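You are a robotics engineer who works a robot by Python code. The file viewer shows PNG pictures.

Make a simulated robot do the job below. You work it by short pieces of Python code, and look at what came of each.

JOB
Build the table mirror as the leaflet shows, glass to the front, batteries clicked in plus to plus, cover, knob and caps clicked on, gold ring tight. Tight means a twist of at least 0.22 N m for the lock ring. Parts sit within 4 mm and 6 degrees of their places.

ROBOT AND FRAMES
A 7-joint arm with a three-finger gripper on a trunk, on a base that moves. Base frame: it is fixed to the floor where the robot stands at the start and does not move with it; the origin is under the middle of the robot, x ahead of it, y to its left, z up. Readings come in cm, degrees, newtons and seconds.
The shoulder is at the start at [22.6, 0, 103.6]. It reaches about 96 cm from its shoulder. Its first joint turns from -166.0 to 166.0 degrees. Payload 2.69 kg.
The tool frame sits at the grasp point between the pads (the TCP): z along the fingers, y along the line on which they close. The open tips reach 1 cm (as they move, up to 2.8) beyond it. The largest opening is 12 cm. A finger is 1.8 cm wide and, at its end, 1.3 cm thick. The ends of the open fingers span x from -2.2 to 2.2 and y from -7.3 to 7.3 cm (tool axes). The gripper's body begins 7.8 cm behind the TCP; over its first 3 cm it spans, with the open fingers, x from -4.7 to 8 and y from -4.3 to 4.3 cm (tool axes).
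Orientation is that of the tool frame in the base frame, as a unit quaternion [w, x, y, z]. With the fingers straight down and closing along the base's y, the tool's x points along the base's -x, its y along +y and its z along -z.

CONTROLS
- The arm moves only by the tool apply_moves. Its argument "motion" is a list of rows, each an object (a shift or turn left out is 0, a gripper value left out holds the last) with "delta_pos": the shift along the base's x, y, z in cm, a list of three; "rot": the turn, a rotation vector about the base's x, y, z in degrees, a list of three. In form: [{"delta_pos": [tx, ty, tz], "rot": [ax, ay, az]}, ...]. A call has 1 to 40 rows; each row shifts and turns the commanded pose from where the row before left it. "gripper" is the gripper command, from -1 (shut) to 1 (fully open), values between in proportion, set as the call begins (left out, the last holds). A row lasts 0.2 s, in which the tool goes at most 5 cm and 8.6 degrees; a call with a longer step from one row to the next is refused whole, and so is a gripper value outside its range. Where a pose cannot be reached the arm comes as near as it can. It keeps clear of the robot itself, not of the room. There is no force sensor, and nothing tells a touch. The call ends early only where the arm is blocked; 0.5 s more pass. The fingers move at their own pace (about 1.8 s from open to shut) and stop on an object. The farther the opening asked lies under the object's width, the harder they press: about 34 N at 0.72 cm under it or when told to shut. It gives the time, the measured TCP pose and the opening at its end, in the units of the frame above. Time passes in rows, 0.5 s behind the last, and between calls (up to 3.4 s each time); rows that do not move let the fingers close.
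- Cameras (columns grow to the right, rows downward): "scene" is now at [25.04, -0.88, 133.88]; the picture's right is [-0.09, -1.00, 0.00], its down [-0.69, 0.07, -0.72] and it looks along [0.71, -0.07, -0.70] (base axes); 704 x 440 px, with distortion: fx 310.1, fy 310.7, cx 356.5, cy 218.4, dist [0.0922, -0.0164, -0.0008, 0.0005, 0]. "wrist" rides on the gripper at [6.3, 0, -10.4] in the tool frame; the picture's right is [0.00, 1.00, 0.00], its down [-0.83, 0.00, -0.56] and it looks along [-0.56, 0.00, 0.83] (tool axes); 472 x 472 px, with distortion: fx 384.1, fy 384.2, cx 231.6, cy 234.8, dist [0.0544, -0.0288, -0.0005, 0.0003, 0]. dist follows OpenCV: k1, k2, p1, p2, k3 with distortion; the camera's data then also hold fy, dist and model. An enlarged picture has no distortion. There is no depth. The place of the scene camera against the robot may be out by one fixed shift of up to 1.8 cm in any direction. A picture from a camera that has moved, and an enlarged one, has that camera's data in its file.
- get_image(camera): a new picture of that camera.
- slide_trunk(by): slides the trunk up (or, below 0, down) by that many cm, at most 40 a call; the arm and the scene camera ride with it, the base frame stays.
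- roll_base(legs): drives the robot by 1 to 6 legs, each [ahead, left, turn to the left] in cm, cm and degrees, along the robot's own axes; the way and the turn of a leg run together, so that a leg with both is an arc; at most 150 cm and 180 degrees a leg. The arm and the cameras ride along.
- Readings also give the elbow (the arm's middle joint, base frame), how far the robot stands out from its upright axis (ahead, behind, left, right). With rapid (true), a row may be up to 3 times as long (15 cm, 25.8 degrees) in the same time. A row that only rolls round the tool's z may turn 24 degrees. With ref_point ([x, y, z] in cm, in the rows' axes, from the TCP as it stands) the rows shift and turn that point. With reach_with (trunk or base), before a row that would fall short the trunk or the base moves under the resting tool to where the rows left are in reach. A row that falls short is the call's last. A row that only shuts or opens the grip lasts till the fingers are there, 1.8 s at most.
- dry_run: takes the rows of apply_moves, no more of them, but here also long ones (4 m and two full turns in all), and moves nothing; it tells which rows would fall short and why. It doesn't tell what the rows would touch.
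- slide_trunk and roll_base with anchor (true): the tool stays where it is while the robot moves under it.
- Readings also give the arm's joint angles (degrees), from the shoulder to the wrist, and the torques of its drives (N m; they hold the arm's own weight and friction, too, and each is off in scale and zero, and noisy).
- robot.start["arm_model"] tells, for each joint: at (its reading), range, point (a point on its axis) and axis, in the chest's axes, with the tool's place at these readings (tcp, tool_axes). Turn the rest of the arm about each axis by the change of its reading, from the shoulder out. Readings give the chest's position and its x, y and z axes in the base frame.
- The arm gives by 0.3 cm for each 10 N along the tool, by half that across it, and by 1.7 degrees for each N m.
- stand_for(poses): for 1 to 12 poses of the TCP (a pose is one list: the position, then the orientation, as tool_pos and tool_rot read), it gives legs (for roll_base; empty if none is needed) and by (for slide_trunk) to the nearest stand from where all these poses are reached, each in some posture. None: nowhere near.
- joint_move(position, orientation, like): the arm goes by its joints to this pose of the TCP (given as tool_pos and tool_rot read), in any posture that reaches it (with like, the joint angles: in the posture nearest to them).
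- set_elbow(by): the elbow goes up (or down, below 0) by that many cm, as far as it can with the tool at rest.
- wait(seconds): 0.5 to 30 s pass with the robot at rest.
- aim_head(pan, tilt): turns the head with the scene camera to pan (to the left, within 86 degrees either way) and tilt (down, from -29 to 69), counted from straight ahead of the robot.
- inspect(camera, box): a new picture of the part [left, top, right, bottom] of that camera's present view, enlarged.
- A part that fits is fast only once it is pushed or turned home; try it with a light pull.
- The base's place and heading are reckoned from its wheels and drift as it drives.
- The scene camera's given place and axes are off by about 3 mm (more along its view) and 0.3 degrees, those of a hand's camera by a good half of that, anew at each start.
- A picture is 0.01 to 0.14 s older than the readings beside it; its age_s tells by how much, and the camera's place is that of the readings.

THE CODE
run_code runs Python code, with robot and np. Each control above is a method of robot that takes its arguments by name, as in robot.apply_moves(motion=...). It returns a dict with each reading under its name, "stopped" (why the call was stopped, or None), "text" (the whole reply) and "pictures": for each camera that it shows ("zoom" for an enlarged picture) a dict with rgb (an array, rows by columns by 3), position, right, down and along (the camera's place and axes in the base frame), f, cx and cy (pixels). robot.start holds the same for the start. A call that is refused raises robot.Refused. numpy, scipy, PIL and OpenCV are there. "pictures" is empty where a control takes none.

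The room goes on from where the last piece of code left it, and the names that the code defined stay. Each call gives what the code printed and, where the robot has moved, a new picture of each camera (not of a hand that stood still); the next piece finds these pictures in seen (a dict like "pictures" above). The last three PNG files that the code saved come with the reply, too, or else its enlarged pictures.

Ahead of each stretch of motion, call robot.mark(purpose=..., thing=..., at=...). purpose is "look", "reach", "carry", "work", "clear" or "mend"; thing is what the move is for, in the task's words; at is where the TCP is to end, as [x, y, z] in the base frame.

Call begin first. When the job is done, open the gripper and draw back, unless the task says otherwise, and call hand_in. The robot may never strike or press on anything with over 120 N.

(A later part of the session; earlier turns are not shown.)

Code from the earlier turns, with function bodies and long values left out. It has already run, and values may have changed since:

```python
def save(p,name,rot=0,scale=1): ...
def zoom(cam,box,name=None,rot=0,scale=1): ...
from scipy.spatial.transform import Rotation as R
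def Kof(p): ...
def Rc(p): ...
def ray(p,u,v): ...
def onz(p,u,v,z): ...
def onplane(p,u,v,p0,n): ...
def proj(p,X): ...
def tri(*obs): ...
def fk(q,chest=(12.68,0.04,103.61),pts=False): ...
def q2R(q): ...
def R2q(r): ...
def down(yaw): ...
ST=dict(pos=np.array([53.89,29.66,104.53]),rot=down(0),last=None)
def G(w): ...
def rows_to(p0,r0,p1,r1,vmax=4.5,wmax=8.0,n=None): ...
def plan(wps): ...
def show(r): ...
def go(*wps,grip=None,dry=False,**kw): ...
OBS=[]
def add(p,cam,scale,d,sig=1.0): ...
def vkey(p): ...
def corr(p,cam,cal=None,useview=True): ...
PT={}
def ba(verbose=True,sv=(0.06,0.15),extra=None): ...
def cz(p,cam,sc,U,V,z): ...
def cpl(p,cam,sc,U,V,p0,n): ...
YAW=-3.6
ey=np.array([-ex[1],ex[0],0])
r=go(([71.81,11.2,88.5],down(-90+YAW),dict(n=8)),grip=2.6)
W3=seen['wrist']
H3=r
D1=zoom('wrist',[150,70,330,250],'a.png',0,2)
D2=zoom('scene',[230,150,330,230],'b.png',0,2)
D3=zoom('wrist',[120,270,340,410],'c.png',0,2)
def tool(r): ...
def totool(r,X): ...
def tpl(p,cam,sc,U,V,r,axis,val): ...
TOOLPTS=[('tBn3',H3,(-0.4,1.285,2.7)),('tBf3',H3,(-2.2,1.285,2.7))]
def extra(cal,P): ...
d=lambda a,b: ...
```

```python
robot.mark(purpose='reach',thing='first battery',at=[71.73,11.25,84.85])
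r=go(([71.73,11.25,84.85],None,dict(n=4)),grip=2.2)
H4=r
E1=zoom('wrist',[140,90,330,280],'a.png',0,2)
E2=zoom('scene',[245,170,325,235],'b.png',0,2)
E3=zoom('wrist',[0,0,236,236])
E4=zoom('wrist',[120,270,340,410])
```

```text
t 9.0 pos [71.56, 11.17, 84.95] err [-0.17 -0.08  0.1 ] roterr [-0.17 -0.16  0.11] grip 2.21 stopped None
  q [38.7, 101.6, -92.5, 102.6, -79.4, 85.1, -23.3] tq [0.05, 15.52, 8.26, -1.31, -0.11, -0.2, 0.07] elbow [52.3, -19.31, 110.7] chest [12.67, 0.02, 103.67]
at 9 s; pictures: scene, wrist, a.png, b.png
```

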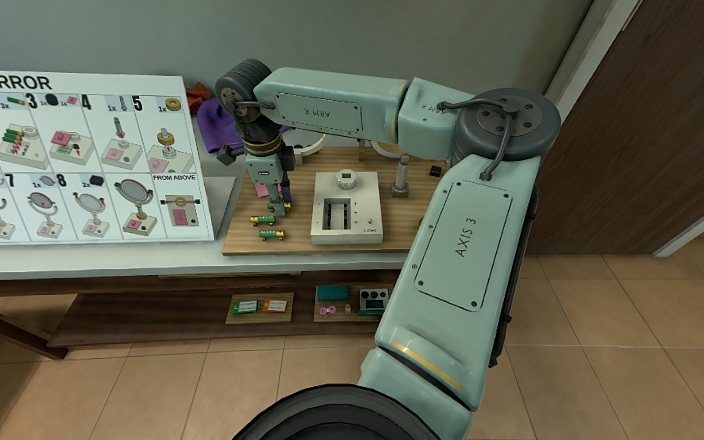

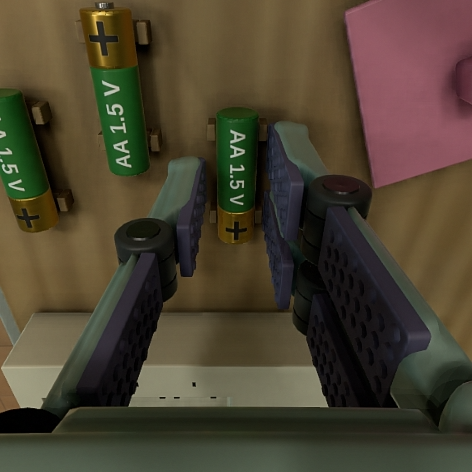

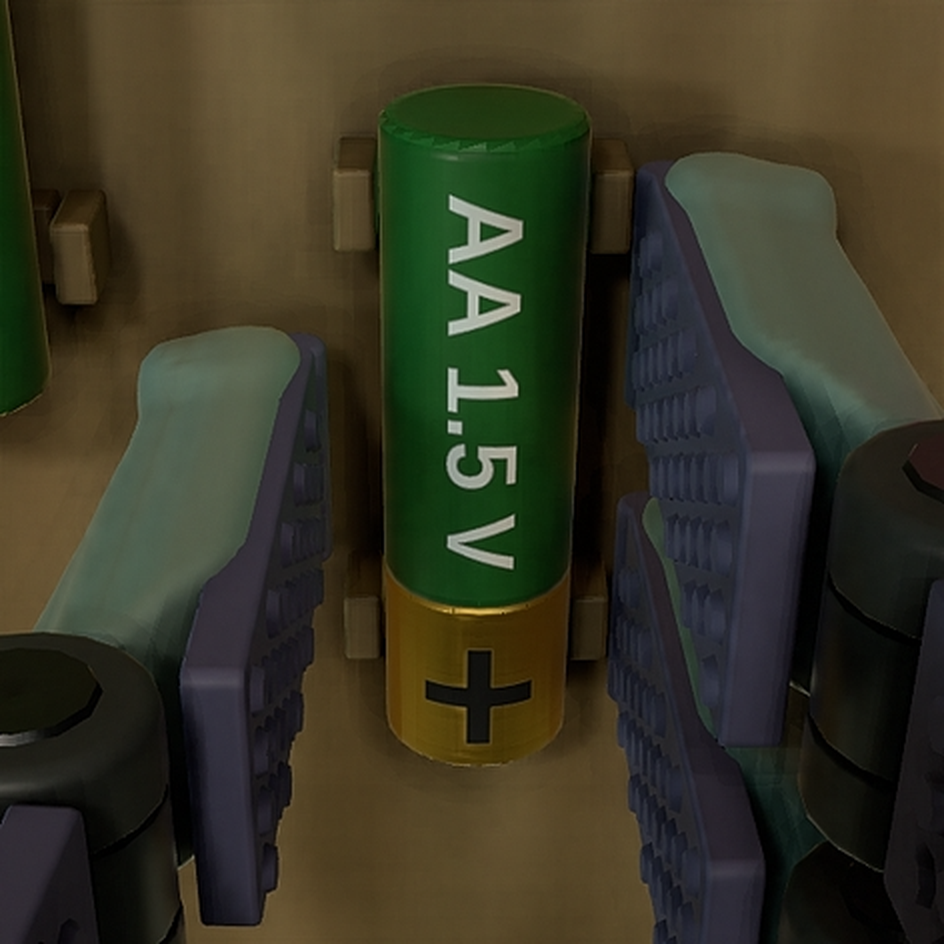

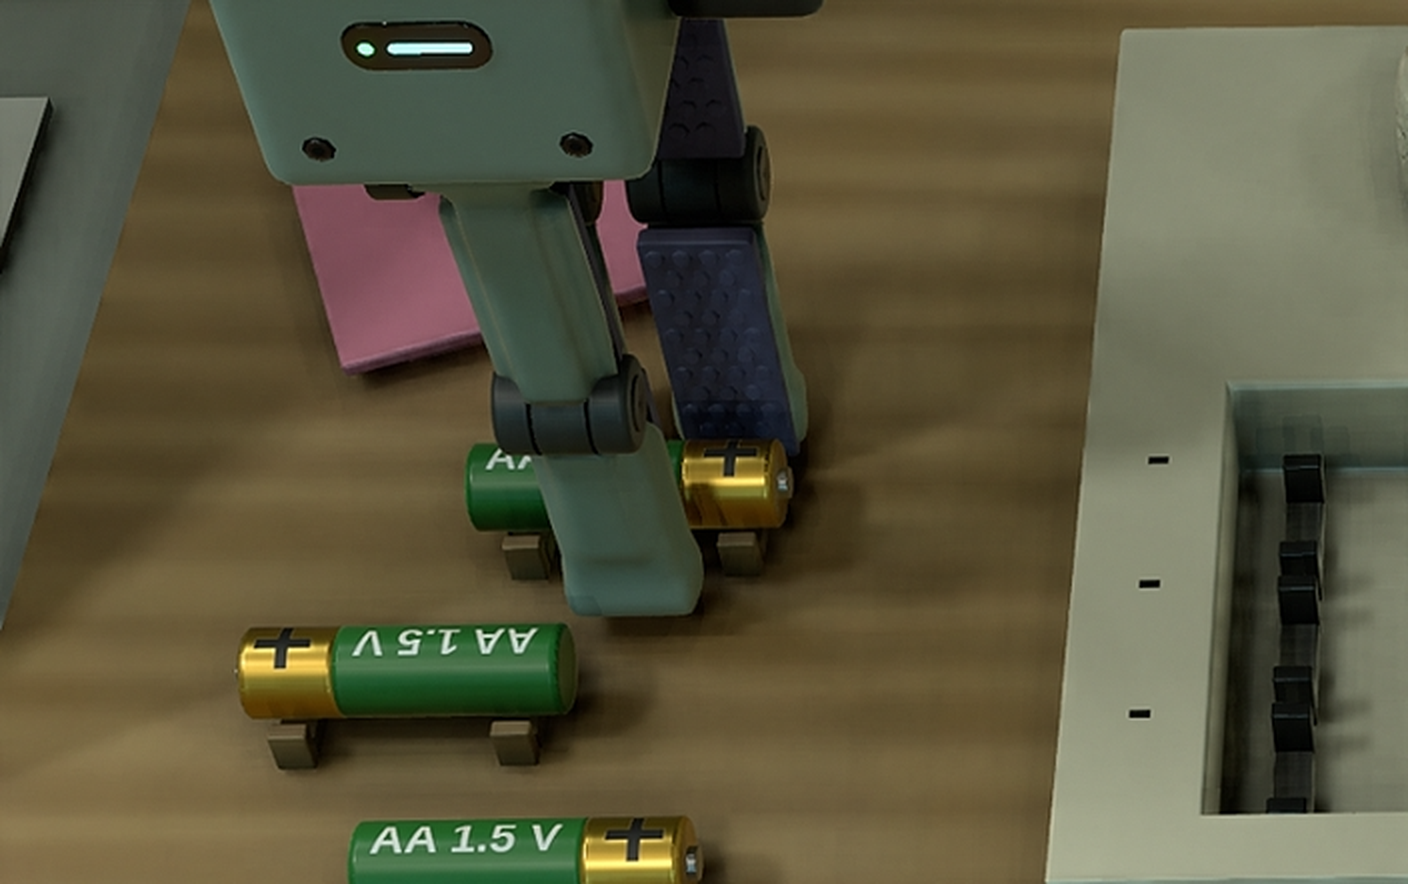

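```python
add(E1,'w',2,dict(b3plus=(479,695)))
add(E2,'s',2,dict(M3=(1158,460),M2=(1149,584),M1=(1140,714),BL=(1121,30),b2plus=(285,647),b1plus=(634,838),cvFL=(343,368),tBf4=(797,456)))
add(E1,'w',2,dict(tBf4=(607,696)),1.5)
TOOLPTS.append(('tBf4',H4,(-2.2,1.1,2.7)))
add(seen['wrist'],'w',1,dict(b1plus=(28.5,217.5),b2plus=(103.5,39),cvFR=(373.5,188),cvFL=(345.5,11.5),M3=(194,384.3),M2=(162,384.5)),0.6)
ba(False,extra=extra)
for n in ('b1plus','b2plus','b3plus','M3','P3','jp6','jp3','FL','FLb','cvFR'): print(n,PT[n])
print(totool(H4,PT['b3plus']),d('M1','M3'))
for z in (2.1,2.3,2.5,2.7):
    X=np.array([tpl(E1,'w',2,*uv,H4,2,z) for uv in ((379,122),(592,122),(387,728),(564,728))])
    Y=np.array([tpl(D1,'w',2,*uv,H3,2,z+3.61) for uv in ((355,98),(533,98),(360,650),(516,650))])
    print(z,'dia',X[1,1]-X[0,1],X[3,1]-X[2,1],Y[1,1]-Y[0,1],Y[3,1]-Y[2,1],'len',X[0,0]-X[2,0],Y[0,0]-Y[2,0],'c',X.mean(0),Y.mean(0))
```

```text
outlier b3plus s [-2.1  -0.25]
  outlier b2plus w [-1.68 -0.11]
  outlier M2 w [-24.18  -0.07]
cost 113.0480249719463 w [-0.11 -0.01 -0.18  0.02 -0.08 -0.06] s [ 0.03 -0.04  0.1   0.04 -0.02 -0.17  0.4  -0.51 -0.2 ]
b1plus [63.99 10.6  83.33]
b2plus [68.15 16.22 83.32]
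b3plus [71.52  9.63 83.33]
M3 [69.3   2.77 85.  ]
P3 [68.77 -4.8  85.  ]
jp6 [69.73 -2.78 84.09]
jp3 [65.44 -2.52 84.09]
FL [61.45  4.38 84.86]
FLb [61.37  4.4  81.86]
cvFR [76.79 10.57 82.27]
[-1.53  0.05  1.62] 4.982635145949698
2.1 dia 1.3954047397127431 1.4046452627694803 1.3841409328216052 1.419900934378587 len 4.786936795788117 4.8255397424286715 c [0.21 0.06 2.1 ] [ 0.22 -0.08  5.71]
2.3 dia 1.417537054855971 1.4269241405282327 1.4010516009031824 1.437248498373434 len 4.862861716149885 4.884495517063826 c [0.11 0.07 2.3 ] [ 0.14 -0.08  5.91]
2.5 dia 1.4396693699992127 1.4492030182870135 1.4179622689847875 1.4545960623682808 len 4.938786636511653 4.943451291698983 c [0.02 0.07 2.5 ] [ 0.07 -0.08  6.11]
2.7 dia 1.4618016851424547 1.4714818960457798 1.4348729370663644 1.4719436263631418 len 5.01471155687342 5.002407066334137 c [-0.08  0.07  2.7 ] [-0.01 -0.08  6.31]
at 9 s; pictures: none, as the robot has not moved
```

```python
OBS[:]=[o for o in OBS if not(o[0]=='M2' and o[3]==162)]
def hold(n=1,grip=None):
    a=dict(motion=[dict(delta_pos=[0,0,0]) for _ in range(n)])
    if grip is not None: a['gripper']=G(grip)
    res=robot.apply_moves(**a);show(res);return res
robot.mark(purpose='reach',thing='first battery',at=[71.78,11.25,84.73])
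r=go(([71.78,11.25,84.73],None),(None,None),(None,None),grip=1.0)
```

```text
t 10.2 pos [71.89, 11.22, 84.81] err [ 0.11 -0.03  0.08] roterr [-0.09 -0.24 -0.05] grip 1.55 stopped None
  q [38.5, 101.6, -92.6, 102.3, -79.6, 84.9, -23.3] tq [-0.67, 14.26, 7.0, 1.3, 1.17, 0.42, 0.06] elbow [52.54, -19.06, 110.74] chest [12.68, 0.02, 103.67]
at 10 s; pictures: scene, wrist
```

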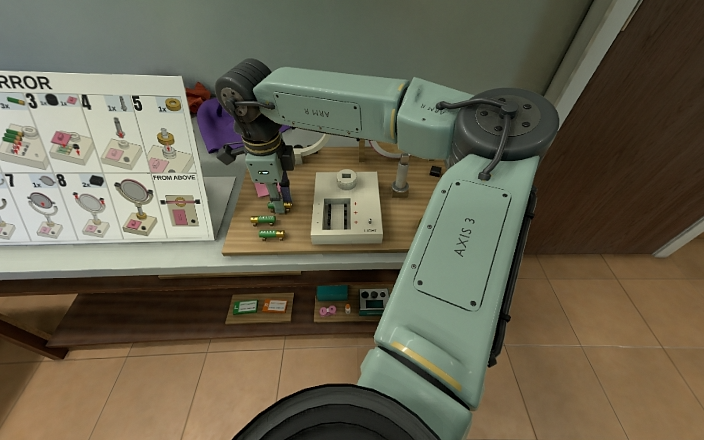

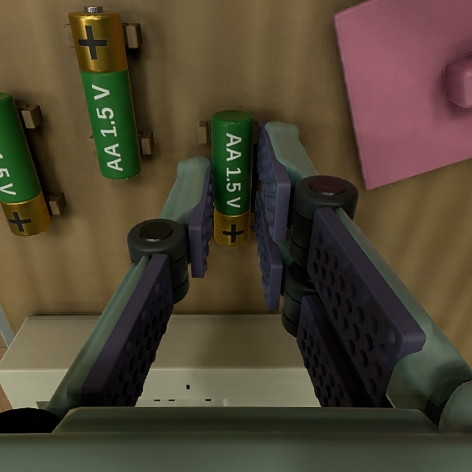

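```python
H5=r
F1=zoom('wrist',[140,90,330,280],'a.png',0,2)
F2=zoom('scene',[245,170,325,235],'b.png',0,2)
print(F2['position'],E2['position'],F1['position'],E1['position'],r['robot x, y, heading'])
```

```text
[ 24.43  -0.77 133.  ] [ 24.42  -0.77 133.  ] [72.19 17.55 95.27] [71.9  17.39 95.3 ] [-0.19, -0.27, -0.0]
at 10 s; pictures: a.png, b.png
```

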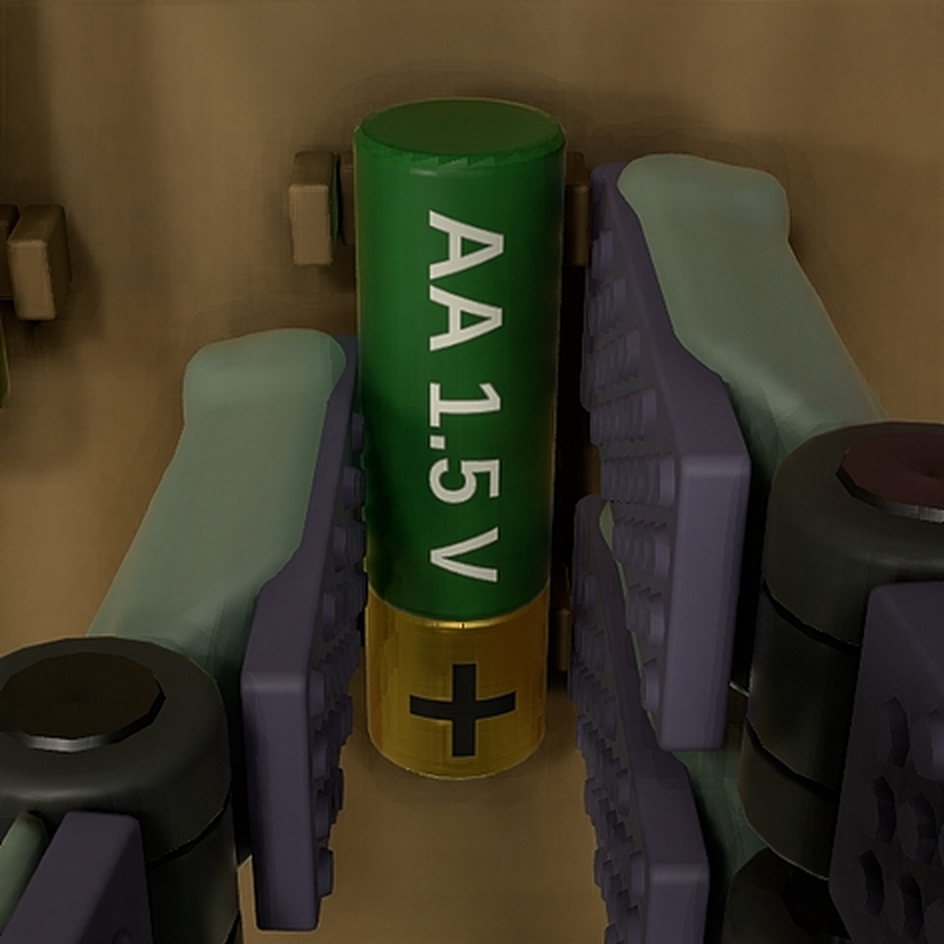

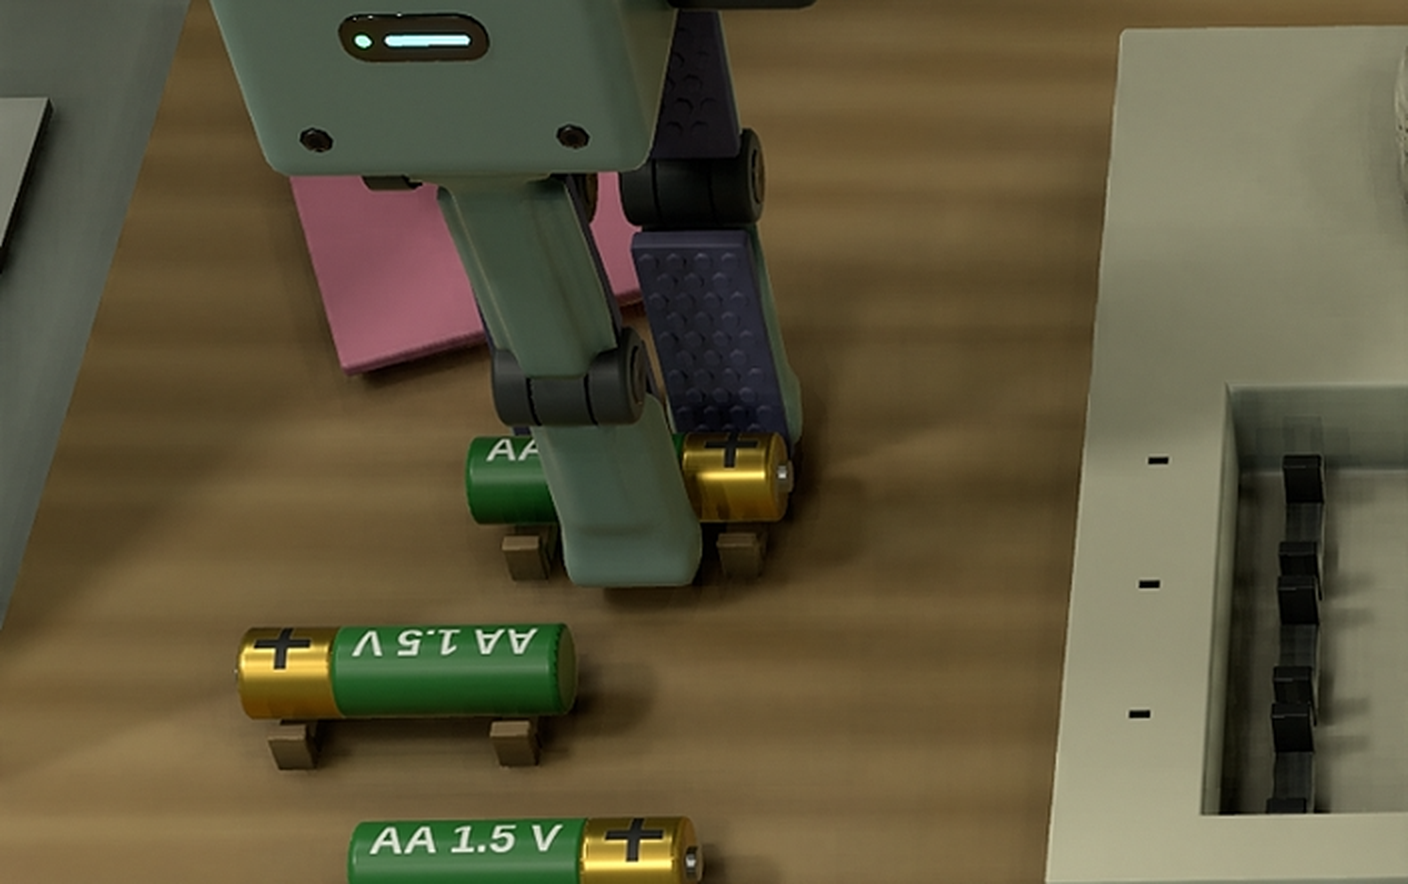

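```python
robot.mark(purpose='carry',thing='first battery',at=[71.78,11.25,86.5])
r=go(([71.78,11.25,85.1],None,dict(n=4)),([71.78,11.25,86.5],None,dict(n=3)))
H6=r
G1=zoom('wrist',[140,90,330,280],'a.png',0,2)
G2=zoom('scene',[245,170,325,235],'b.png',0,2)
```

```text
t 12.2 pos [71.74, 11.21, 86.52] err [-0.04 -0.04  0.02] roterr [-0.08  0.08  0.11] grip 1.41 stopped None
  q [38.6, 102.8, -91.1, 102.0, -77.7, 86.4, -23.6] tq [-0.46, 14.83, 8.35, -1.26, -0.09, -0.22, 0.14] elbow [52.22, -19.2, 111.62] chest [12.67, 0.02, 103.67]
at 12 s; pictures: scene, wrist, a.png, b.png
```

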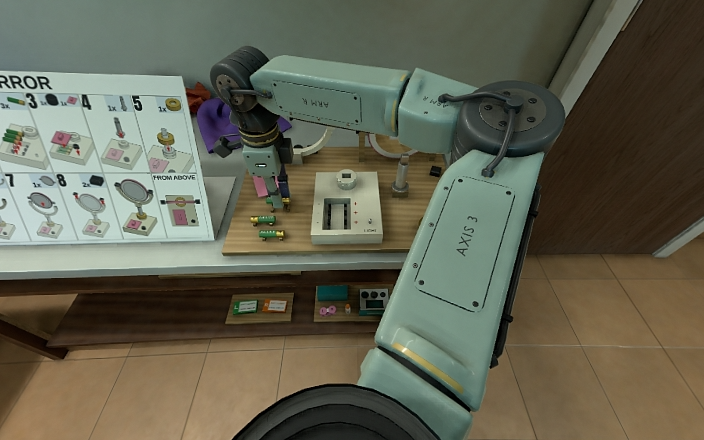

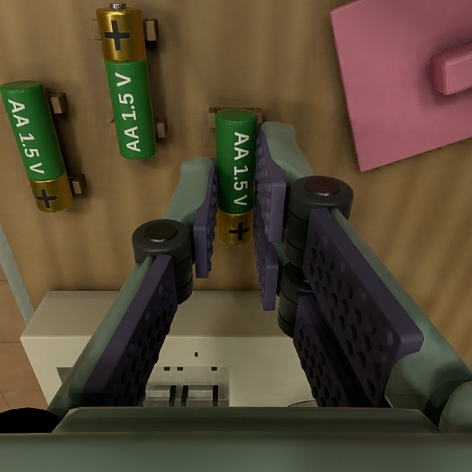

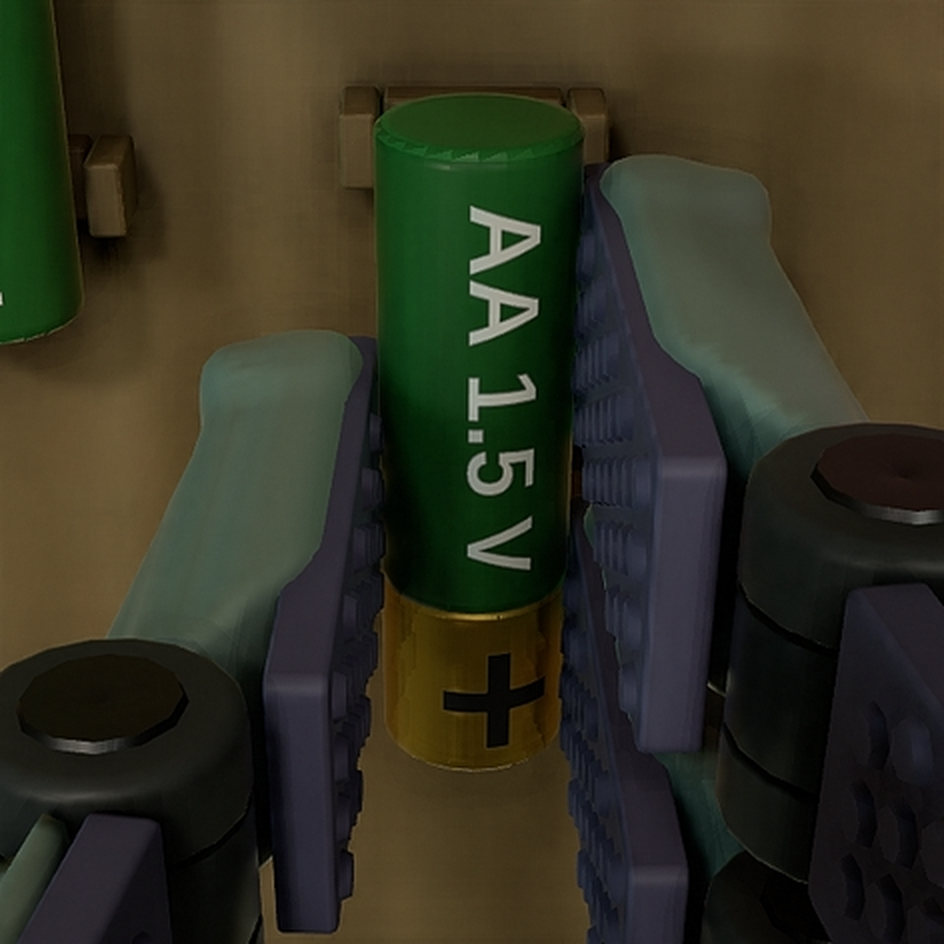

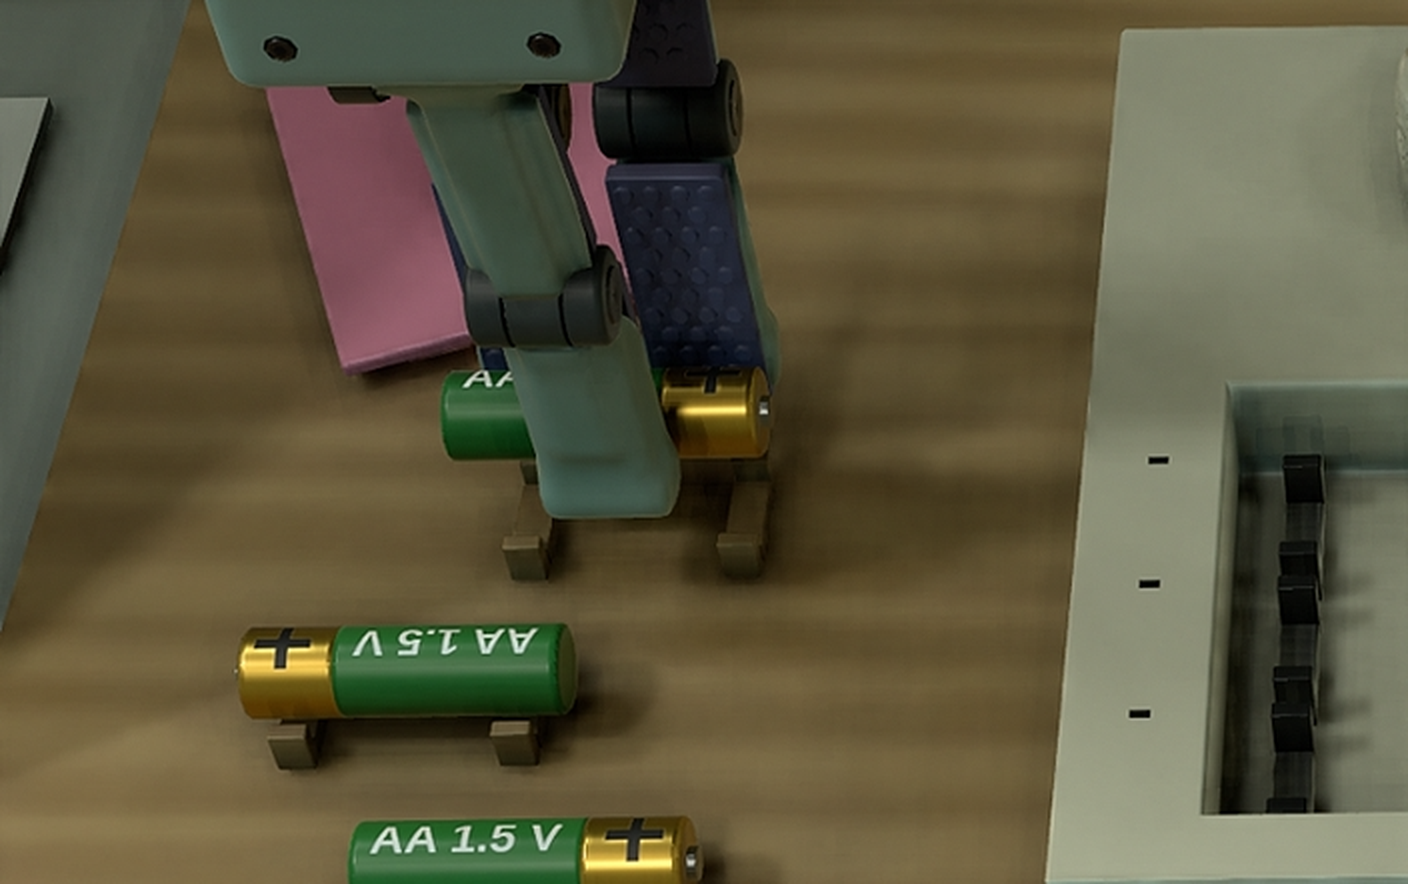

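```python
ST['pos']=ST['pos']+np.array([-0.12,-0.06,0.035])
add(seen['wrist'],'w',1,dict(b1plus=(52,196),b2plus=(117.5,36),cvFR=(360.5,171.5),cvFL=(330.5,11.5),M3=(196.5,354.3)),0.6)
ba(False,extra=extra)
for z in (2.1,2.3,2.5):
    X=np.array([tpl(G1,'w',2,*uv,H6,2,z) for uv in ((374,131),(585,131),(385,732),(561,732))])
    print(z,'dia',X[1,1]-X[0,1],X[3,1]-X[2,1],'len',X[0,0]-X[2,0],X.mean(0))
def slot(i): return np.mean([PT[f'j{s}{k}'] for s in 'pm' for k in (2*i-1,2*i)],0)
print([slot(i) for i in (1,2,3)],PT['M3'])
def tilt(v,deg): return R.from_rotvec(np.array(v)*deg,degrees=True)
bt=np.array([0.0,0.0,2.3])
Q3=tilt(ey,-20)*down(-90+YAW)
s3=slot(3)
P=np.array([s3[0],s3[1],86.6])-Q3.apply(bt);print(P)
robot.mark(purpose='carry',thing='first battery',at=P.tolist())
r=go(([71.0,8.5,89.2],tilt(ey,-6)*down(-90+YAW),dict(n=2)),(P+[0.3,2,0.6],tilt(ey,-17)*down(-90+YAW),dict(n=3)),(P,Q3,dict(n=2)))
H7=r
I1=zoom('wrist',[110,40,350,280],'a.png',0,2)
I2=zoom('scene',[295,170,385,245],'b.png',0,2)
```

```text
outlier b3plus s [-2.04 -0.19]
  outlier b1plus w [ 0.01 -1.23]
  outlier b2plus w [-2.11  0.11]
  outlier b1plus w [-3.5   1.51]
cost 51.763666902206545 w [-0.09 -0.01 -0.22  0.02 -0.11 -0.08] s [ 0.01 -0.03  0.08  0.06  0.03 -0.2   0.37 -0.48 -0.2 ]
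2.1 dia 1.388909321031879 1.4025607144606167 len 4.781152630762963 [ 0.2  -0.11  2.1 ]
2.3 dia 1.410903199872605 1.4247707680281747 len 4.85686390297319 [ 0.1  -0.11  2.3 ]
2.5 dia 1.4328970787133026 1.4469808215957327 len 4.932575175183418 [-0.   -0.11  2.5 ]
[array([63.95, -0.73, 84.09]), array([66.44, -0.88, 84.1 ]), array([68.93, -1.04, 84.1 ])] [69.3   2.77 85.02]
[68.15 -0.99 88.76]
t 14.1 pos [68.23, -0.88, 88.72] err [ 0.08  0.11 -0.04] roterr [0.04 0.35 0.15] grip 1.41 stopped None
  q [65.9, 105.7, -85.5, 127.1, -93.1, 76.0, -22.4] tq [-0.64, 12.36, 7.31, -1.99, -0.49, -0.31, 0.13] elbow [39.96, -30.12, 113.68] chest [12.67, 0.02, 103.67]
at 14 s; pictures: scene, wrist, a.png, b.png
```

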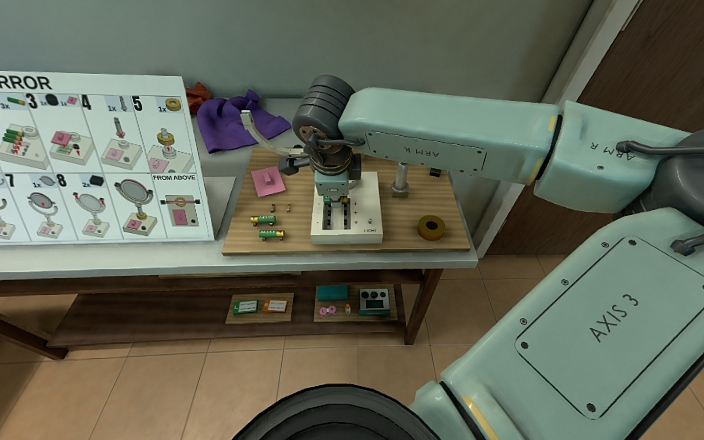

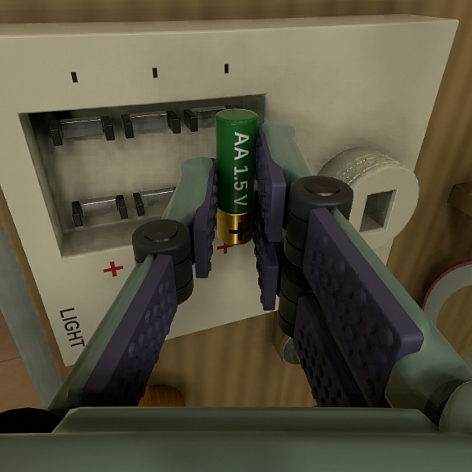

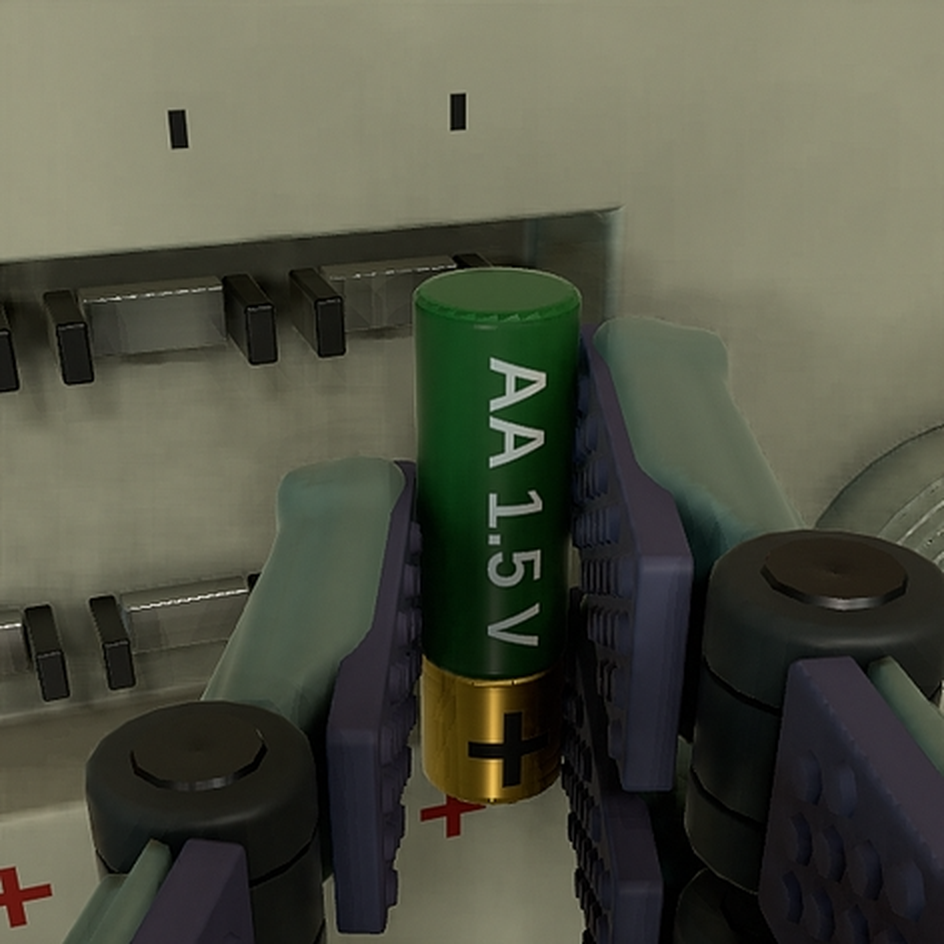

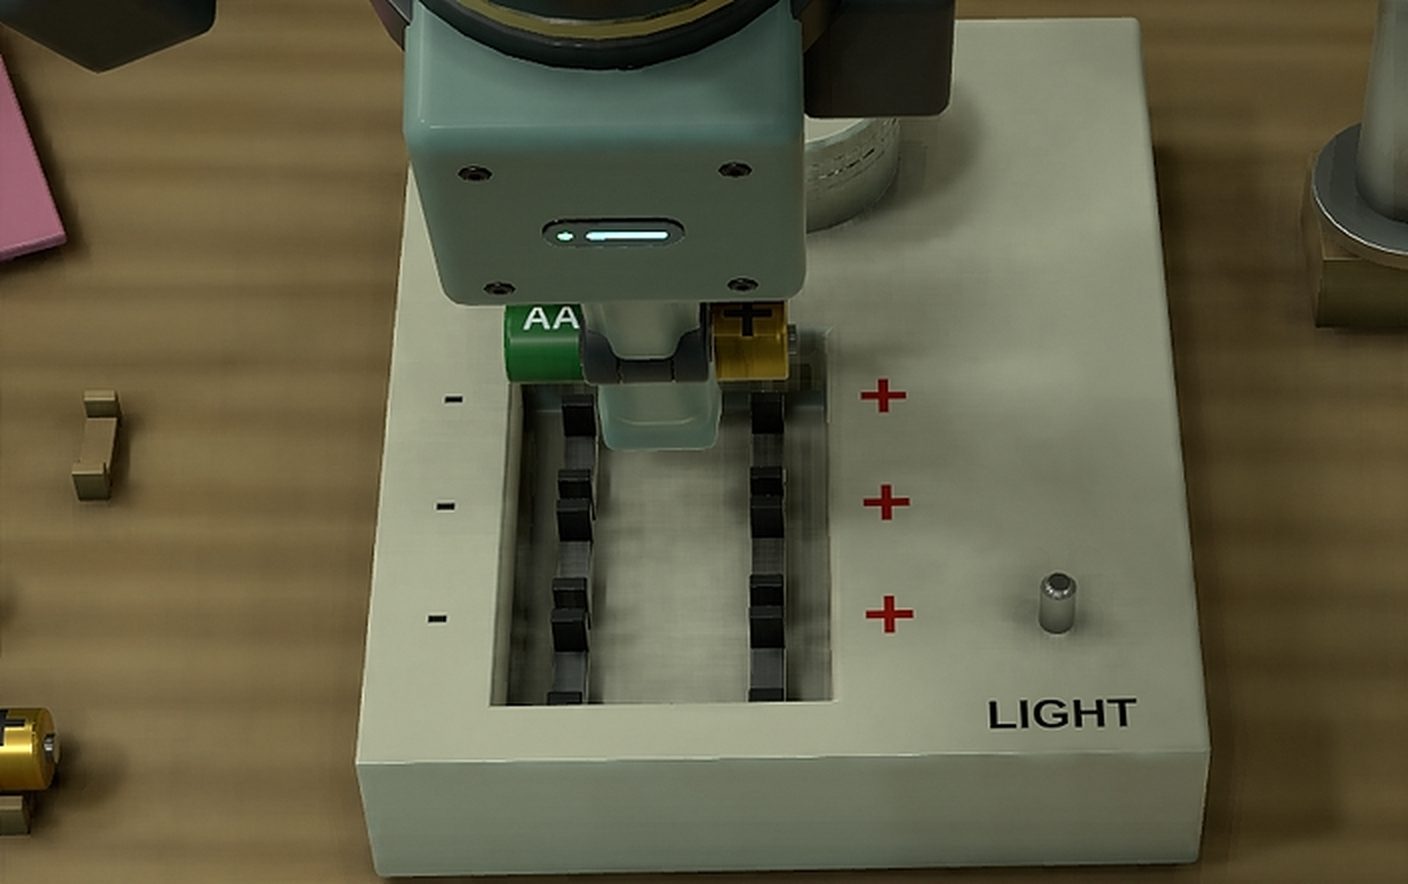

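```python
W7=seen['wrist']
I3=zoom('wrist',[0,55,236,291],'a.png',0,2)
I4=zoom('wrist',[310,130,440,260],'b.png',0,2)
I5=zoom('scene',[380,130,470,255],'c.png',0,2)
I6=zoom('scene',[225,95,325,205])
```

```text
at 14 s; pictures: a.png, b.png, c.png
```

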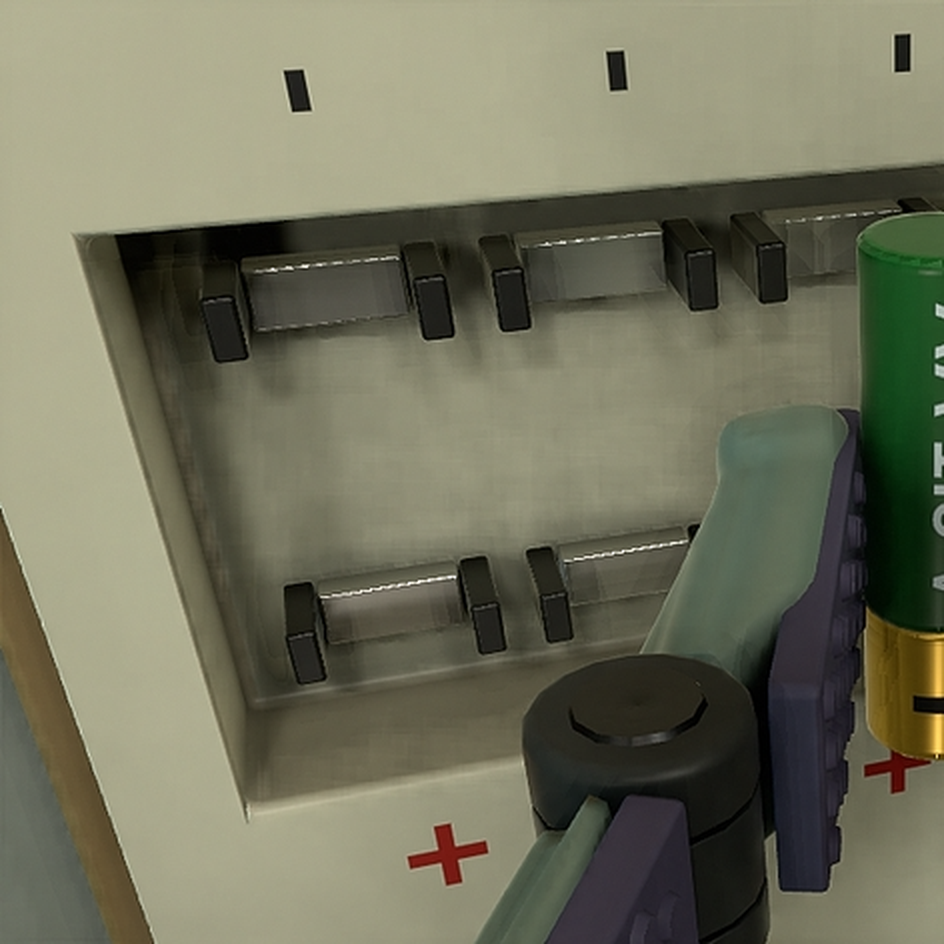

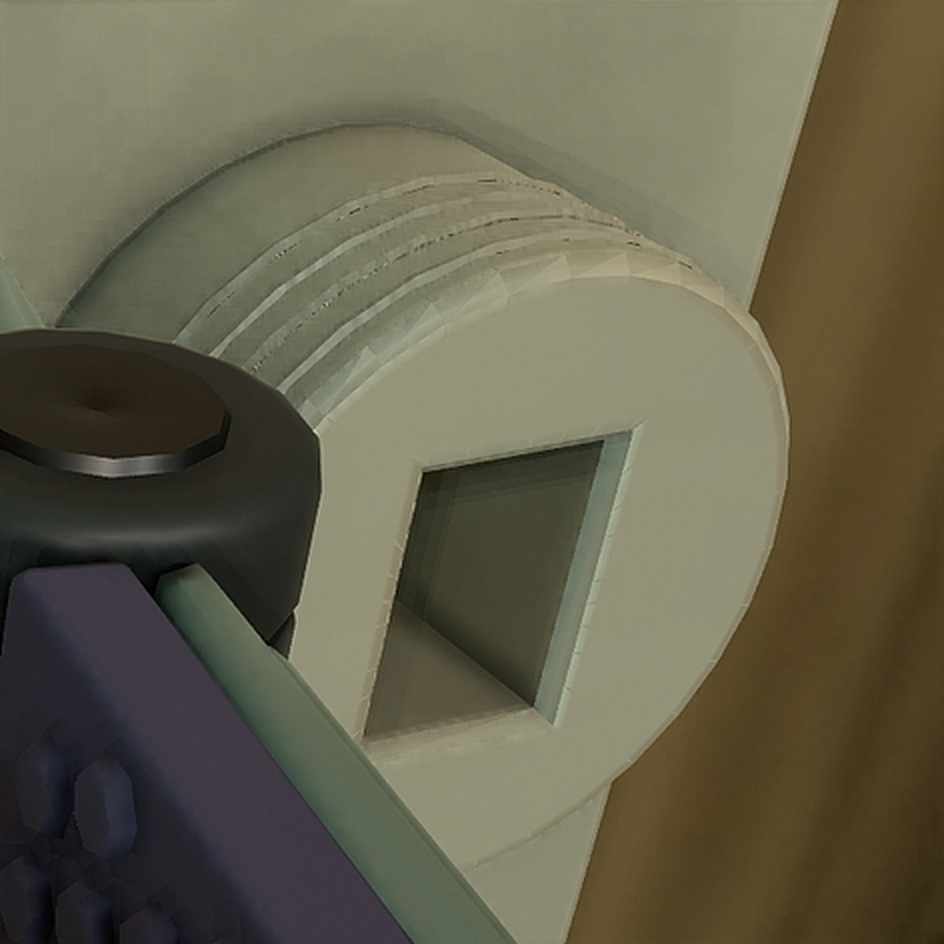

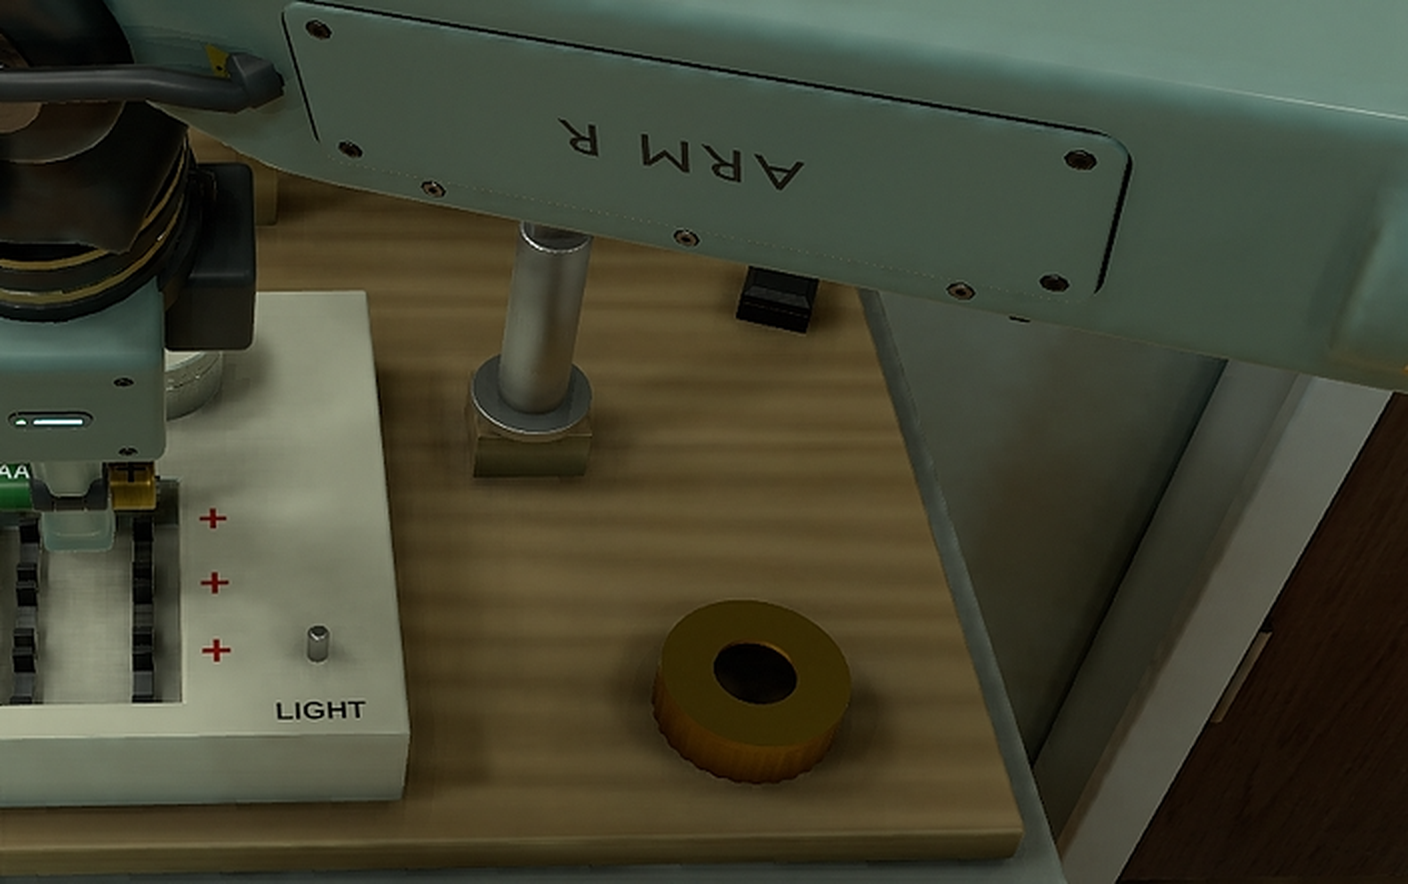

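```python
OBS[:]=[(o[:5]+(1.5,)) if o[5]<0.8 else o for o in OBS]
add(I3,'w',2,dict(M1=(297.5,91),M2=(616.5,71),M3=(902.5,53),P1=(448,854),P3=(898,766),bayFL=(72,232),bayFR=(246,824),jm1=(226,328),jm2=(435,308),jm3=(512,299),jm4=(702,280),jm5=(771,273),jp1=(306,656),jp2=(488,628),jp3=(557,617)),0.7)
add(I1,'w',2,dict(bayBL=(624,205)))
add(I4,'w',2,dict(skFL=(414,462),skBL=(646,421),skBR=(561,731)),1.5)
add(W7,'w',1,dict(BL=(458.5,18),FR=(66,365)),1.5)
add(I2,'s',2,dict(P3=(883,395),P2=(886,501),P1=(889,614),M3=(453,399),M2=(445,506),M1=(437,619),BR=(1137,17),FL=(357,765),FR=(1210,750),pin=(1059,582)))
ba(True,extra=extra)
print(d('M1','M3'),d('FL','BL'),d('FL','FR'))
def incam(p,cam,sc,U,V):
    return ray(corr(p,cam),(U+.5)/sc-.5,(V+.5)/sc-.5)
def cyl_end(p,cam,sc,a,b,dia):
    o,d1=incam(p,cam,sc,*a);_,d2=incam(p,cam,sc,*b)
    h=np.arccos(d1@d2)/2;m=(d1+d2)/np.linalg.norm(d1+d2)
    return o+m*dia/2/np.sin(h)
for dia in (1.40,1.42,1.45):
    e1=cyl_end(I1,'w',2,(414,297),(582,297),dia);e2=cyl_end(I1,'w',2,(422,771),(562,771),dia)
    print(dia,e1,e2,(e1+e2)/2,np.linalg.norm(e1-e2),totool(H7,(e1+e2)/2))
print([slot(i) for i in (1,2,3)])
```

```text
outlier skFL s [-1.5   1.36]
  outlier b3plus s [-2.08 -0.27]
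  outlier bayFR s [ 1.38 -1.8 ]
  outlier b1plus w [-4.29  1.68]
cost 44.480728282237834 w [-0.11  0.02 -0.24  0.06 -0.1  -0.1 ] s [-0.02 -0.06  0.1   0.02  0.02 -0.22  0.38 -0.51 -0.19]
[ 23.54   5.56 134.23] [ 0.    0.    0.01  0.04 -0.07 -0.03]
[ 23.54   5.56 134.3 ] [-0.01 -0.01  0.02 -0.07 -0.02  0.02]
[ 24.41  -0.76 133.  ] [ 0.01 -0.01 -0.01 -0.01  0.01  0.05]
[ 24.41  -0.76 133.  ] [-0.02  0.01  0.   -0.02  0.01  0.03]
[ 24.42  -0.77 133.  ] [ 0.   -0.   -0.    0.04  0.01 -0.01]
[ 24.42  -0.76 133.  ] [ 0.01 -0.   -0.02  0.03  0.02 -0.03]
[ 47.51  29.6  114.96] [ 0.02  0.01  0.   -0.02 -0.01  0.09]
[64.97  5.56 98.5 ] [-0.02  0.01  0.03  0.    0.05 -0.07]
[ 65.82  16.15 113.42] [ 0.01 -0.02 -0.   -0.01 -0.03  0.03]
[71.9  17.39 95.3 ] [-0.01  0.01 -0.04  0.04  0.02 -0.02]
[71.95 17.47 96.86] [ 0.    0.04  0.08  0.    0.05 -0.02]
[71.99 17.52 99.02] [-0.01  0.   -0.04  0.05 -0.    0.  ]
BL [79.21  3.33 85.01]
BR [ 78.44 -10.55  84.93]
FL [61.44  4.39 84.89]
FLb [61.41  4.39 81.81]
FR [60.57 -9.48 84.92]
FRb [60.74 -9.55 81.59]
M1 [64.33  3.07 85.02]
M2 [66.82  2.92 85.02]
M3 [69.31  2.77 85.02]
P1 [63.8  -4.5  85.02]
P2 [66.29 -4.65 85.02]
P3 [68.78 -4.81 85.02]
b1plus [63.99 10.61 83.32]
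b2plus [68.12 16.22 83.32]
b3plus [71.53  9.63 83.33]
bayBL [70.94  1.72 84.97]
bayBR [70.59 -4.04 84.96]
bayFL [62.41  2.24 84.94]
bayFR [62.05 -3.52 85.02]
cvBL [83.54 19.02 82.32]
cvBR [85.47 13.19 82.27]
cvFL [75.07 16.39 82.25]
cvFR [76.81 10.57 82.24]
jm1 [63.19  1.03 84.09]
jm2 [64.97  0.91 84.09]
jm3 [65.67  0.87 84.09]
jm4 [67.46  0.77 84.11]
jm5 [68.15  0.72 84.09]
jm6 [69.96  0.61 84.1 ]
jp1 [62.96 -2.37 84.07]
jp2 [64.75 -2.47 84.11]
jp3 [65.45 -2.52 84.1 ]
jp4 [67.25 -2.63 84.11]
jp5 [67.94 -2.67 84.1 ]
jp6 [69.74 -2.78 84.1 ]
pin [63.46 -7.29 85.96]
skBL [75.97 -2.4  87.15]
skBR [75.82 -4.51 87.18]
skFL [74.44 -2.34 87.11]
skFR [74.27 -4.36 87.23]
tBf3 [72.86  8.86 85.81]
tBf4 [72.55  8.84 82.2 ]
tBn3 [72.95 10.72 85.8 ]
4.992370617507928 17.8058691530963 13.89318678479722
1.4 [68.99  1.66 86.78] [68.67 -3.03 86.87] [68.83 -0.69 86.83] 4.7063548209495245 [ 0.23 -0.09  1.98]
1.42 [69.05  1.6  86.61] [68.72 -3.16 86.7 ] [68.88 -0.78 86.66] 4.773588461248804 [ 0.14 -0.08  2.16]
1.45 [69.13  1.52 86.36] [68.81 -3.35 86.45] [68.97 -0.92 86.4 ] 4.87443892169772 [ 0.01 -0.08  2.43]
[array([63.97, -0.72, 84.09]), array([66.46, -0.88, 84.1 ]), array([68.95, -1.03, 84.1 ])]
at 14 s; pictures: none, as the robot has not moved
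```

```python
a=cpl(I2,'s',2,504,342,(68.93,0,0),(1,0,0));b=cpl(I2,'s',2,789,338,(68.93,0,0),(1,0,0));c=cpl(I2,'s',2,798,341,(68.93,0,0),(1,0,0))
print(a,b,c,(a+b)/2, cpl(I2,'s',2,750,381,(68.93,0,0),(1,0,0)))
P=ST['pos']+np.array([0.03,-0.17,-1.55])
robot.mark(purpose='carry',thing='first battery',at=P.tolist())
r=go((P,None,dict(n=4)))
H8=r
J1=zoom('wrist',[110,40,350,280],'a.png',0,2)
J2=zoom('scene',[295,170,385,245],'b.png',0,2)
```

```text
[68.93  1.74 86.79] [68.93 -3.18 86.47] [68.93 -3.33 86.38] [68.93 -0.72 86.63] [68.93 -2.47 85.43]
t 15.3 pos [68.27, -1.07, 87.25] err [0.09 0.09 0.04] roterr [-0.05 -0.38  0.05] grip 1.41 stopped None
  q [66.0, 104.7, -87.7, 127.7, -95.8, 74.8, -21.7] tq [-0.08, 11.12, 8.01, -1.69, -0.63, -0.44, 0.1] elbow [39.84, -30.4, 113.15] chest [12.67, 0.02, 103.67]
at 15 s; pictures: scene, wrist, a.png, b.png
```

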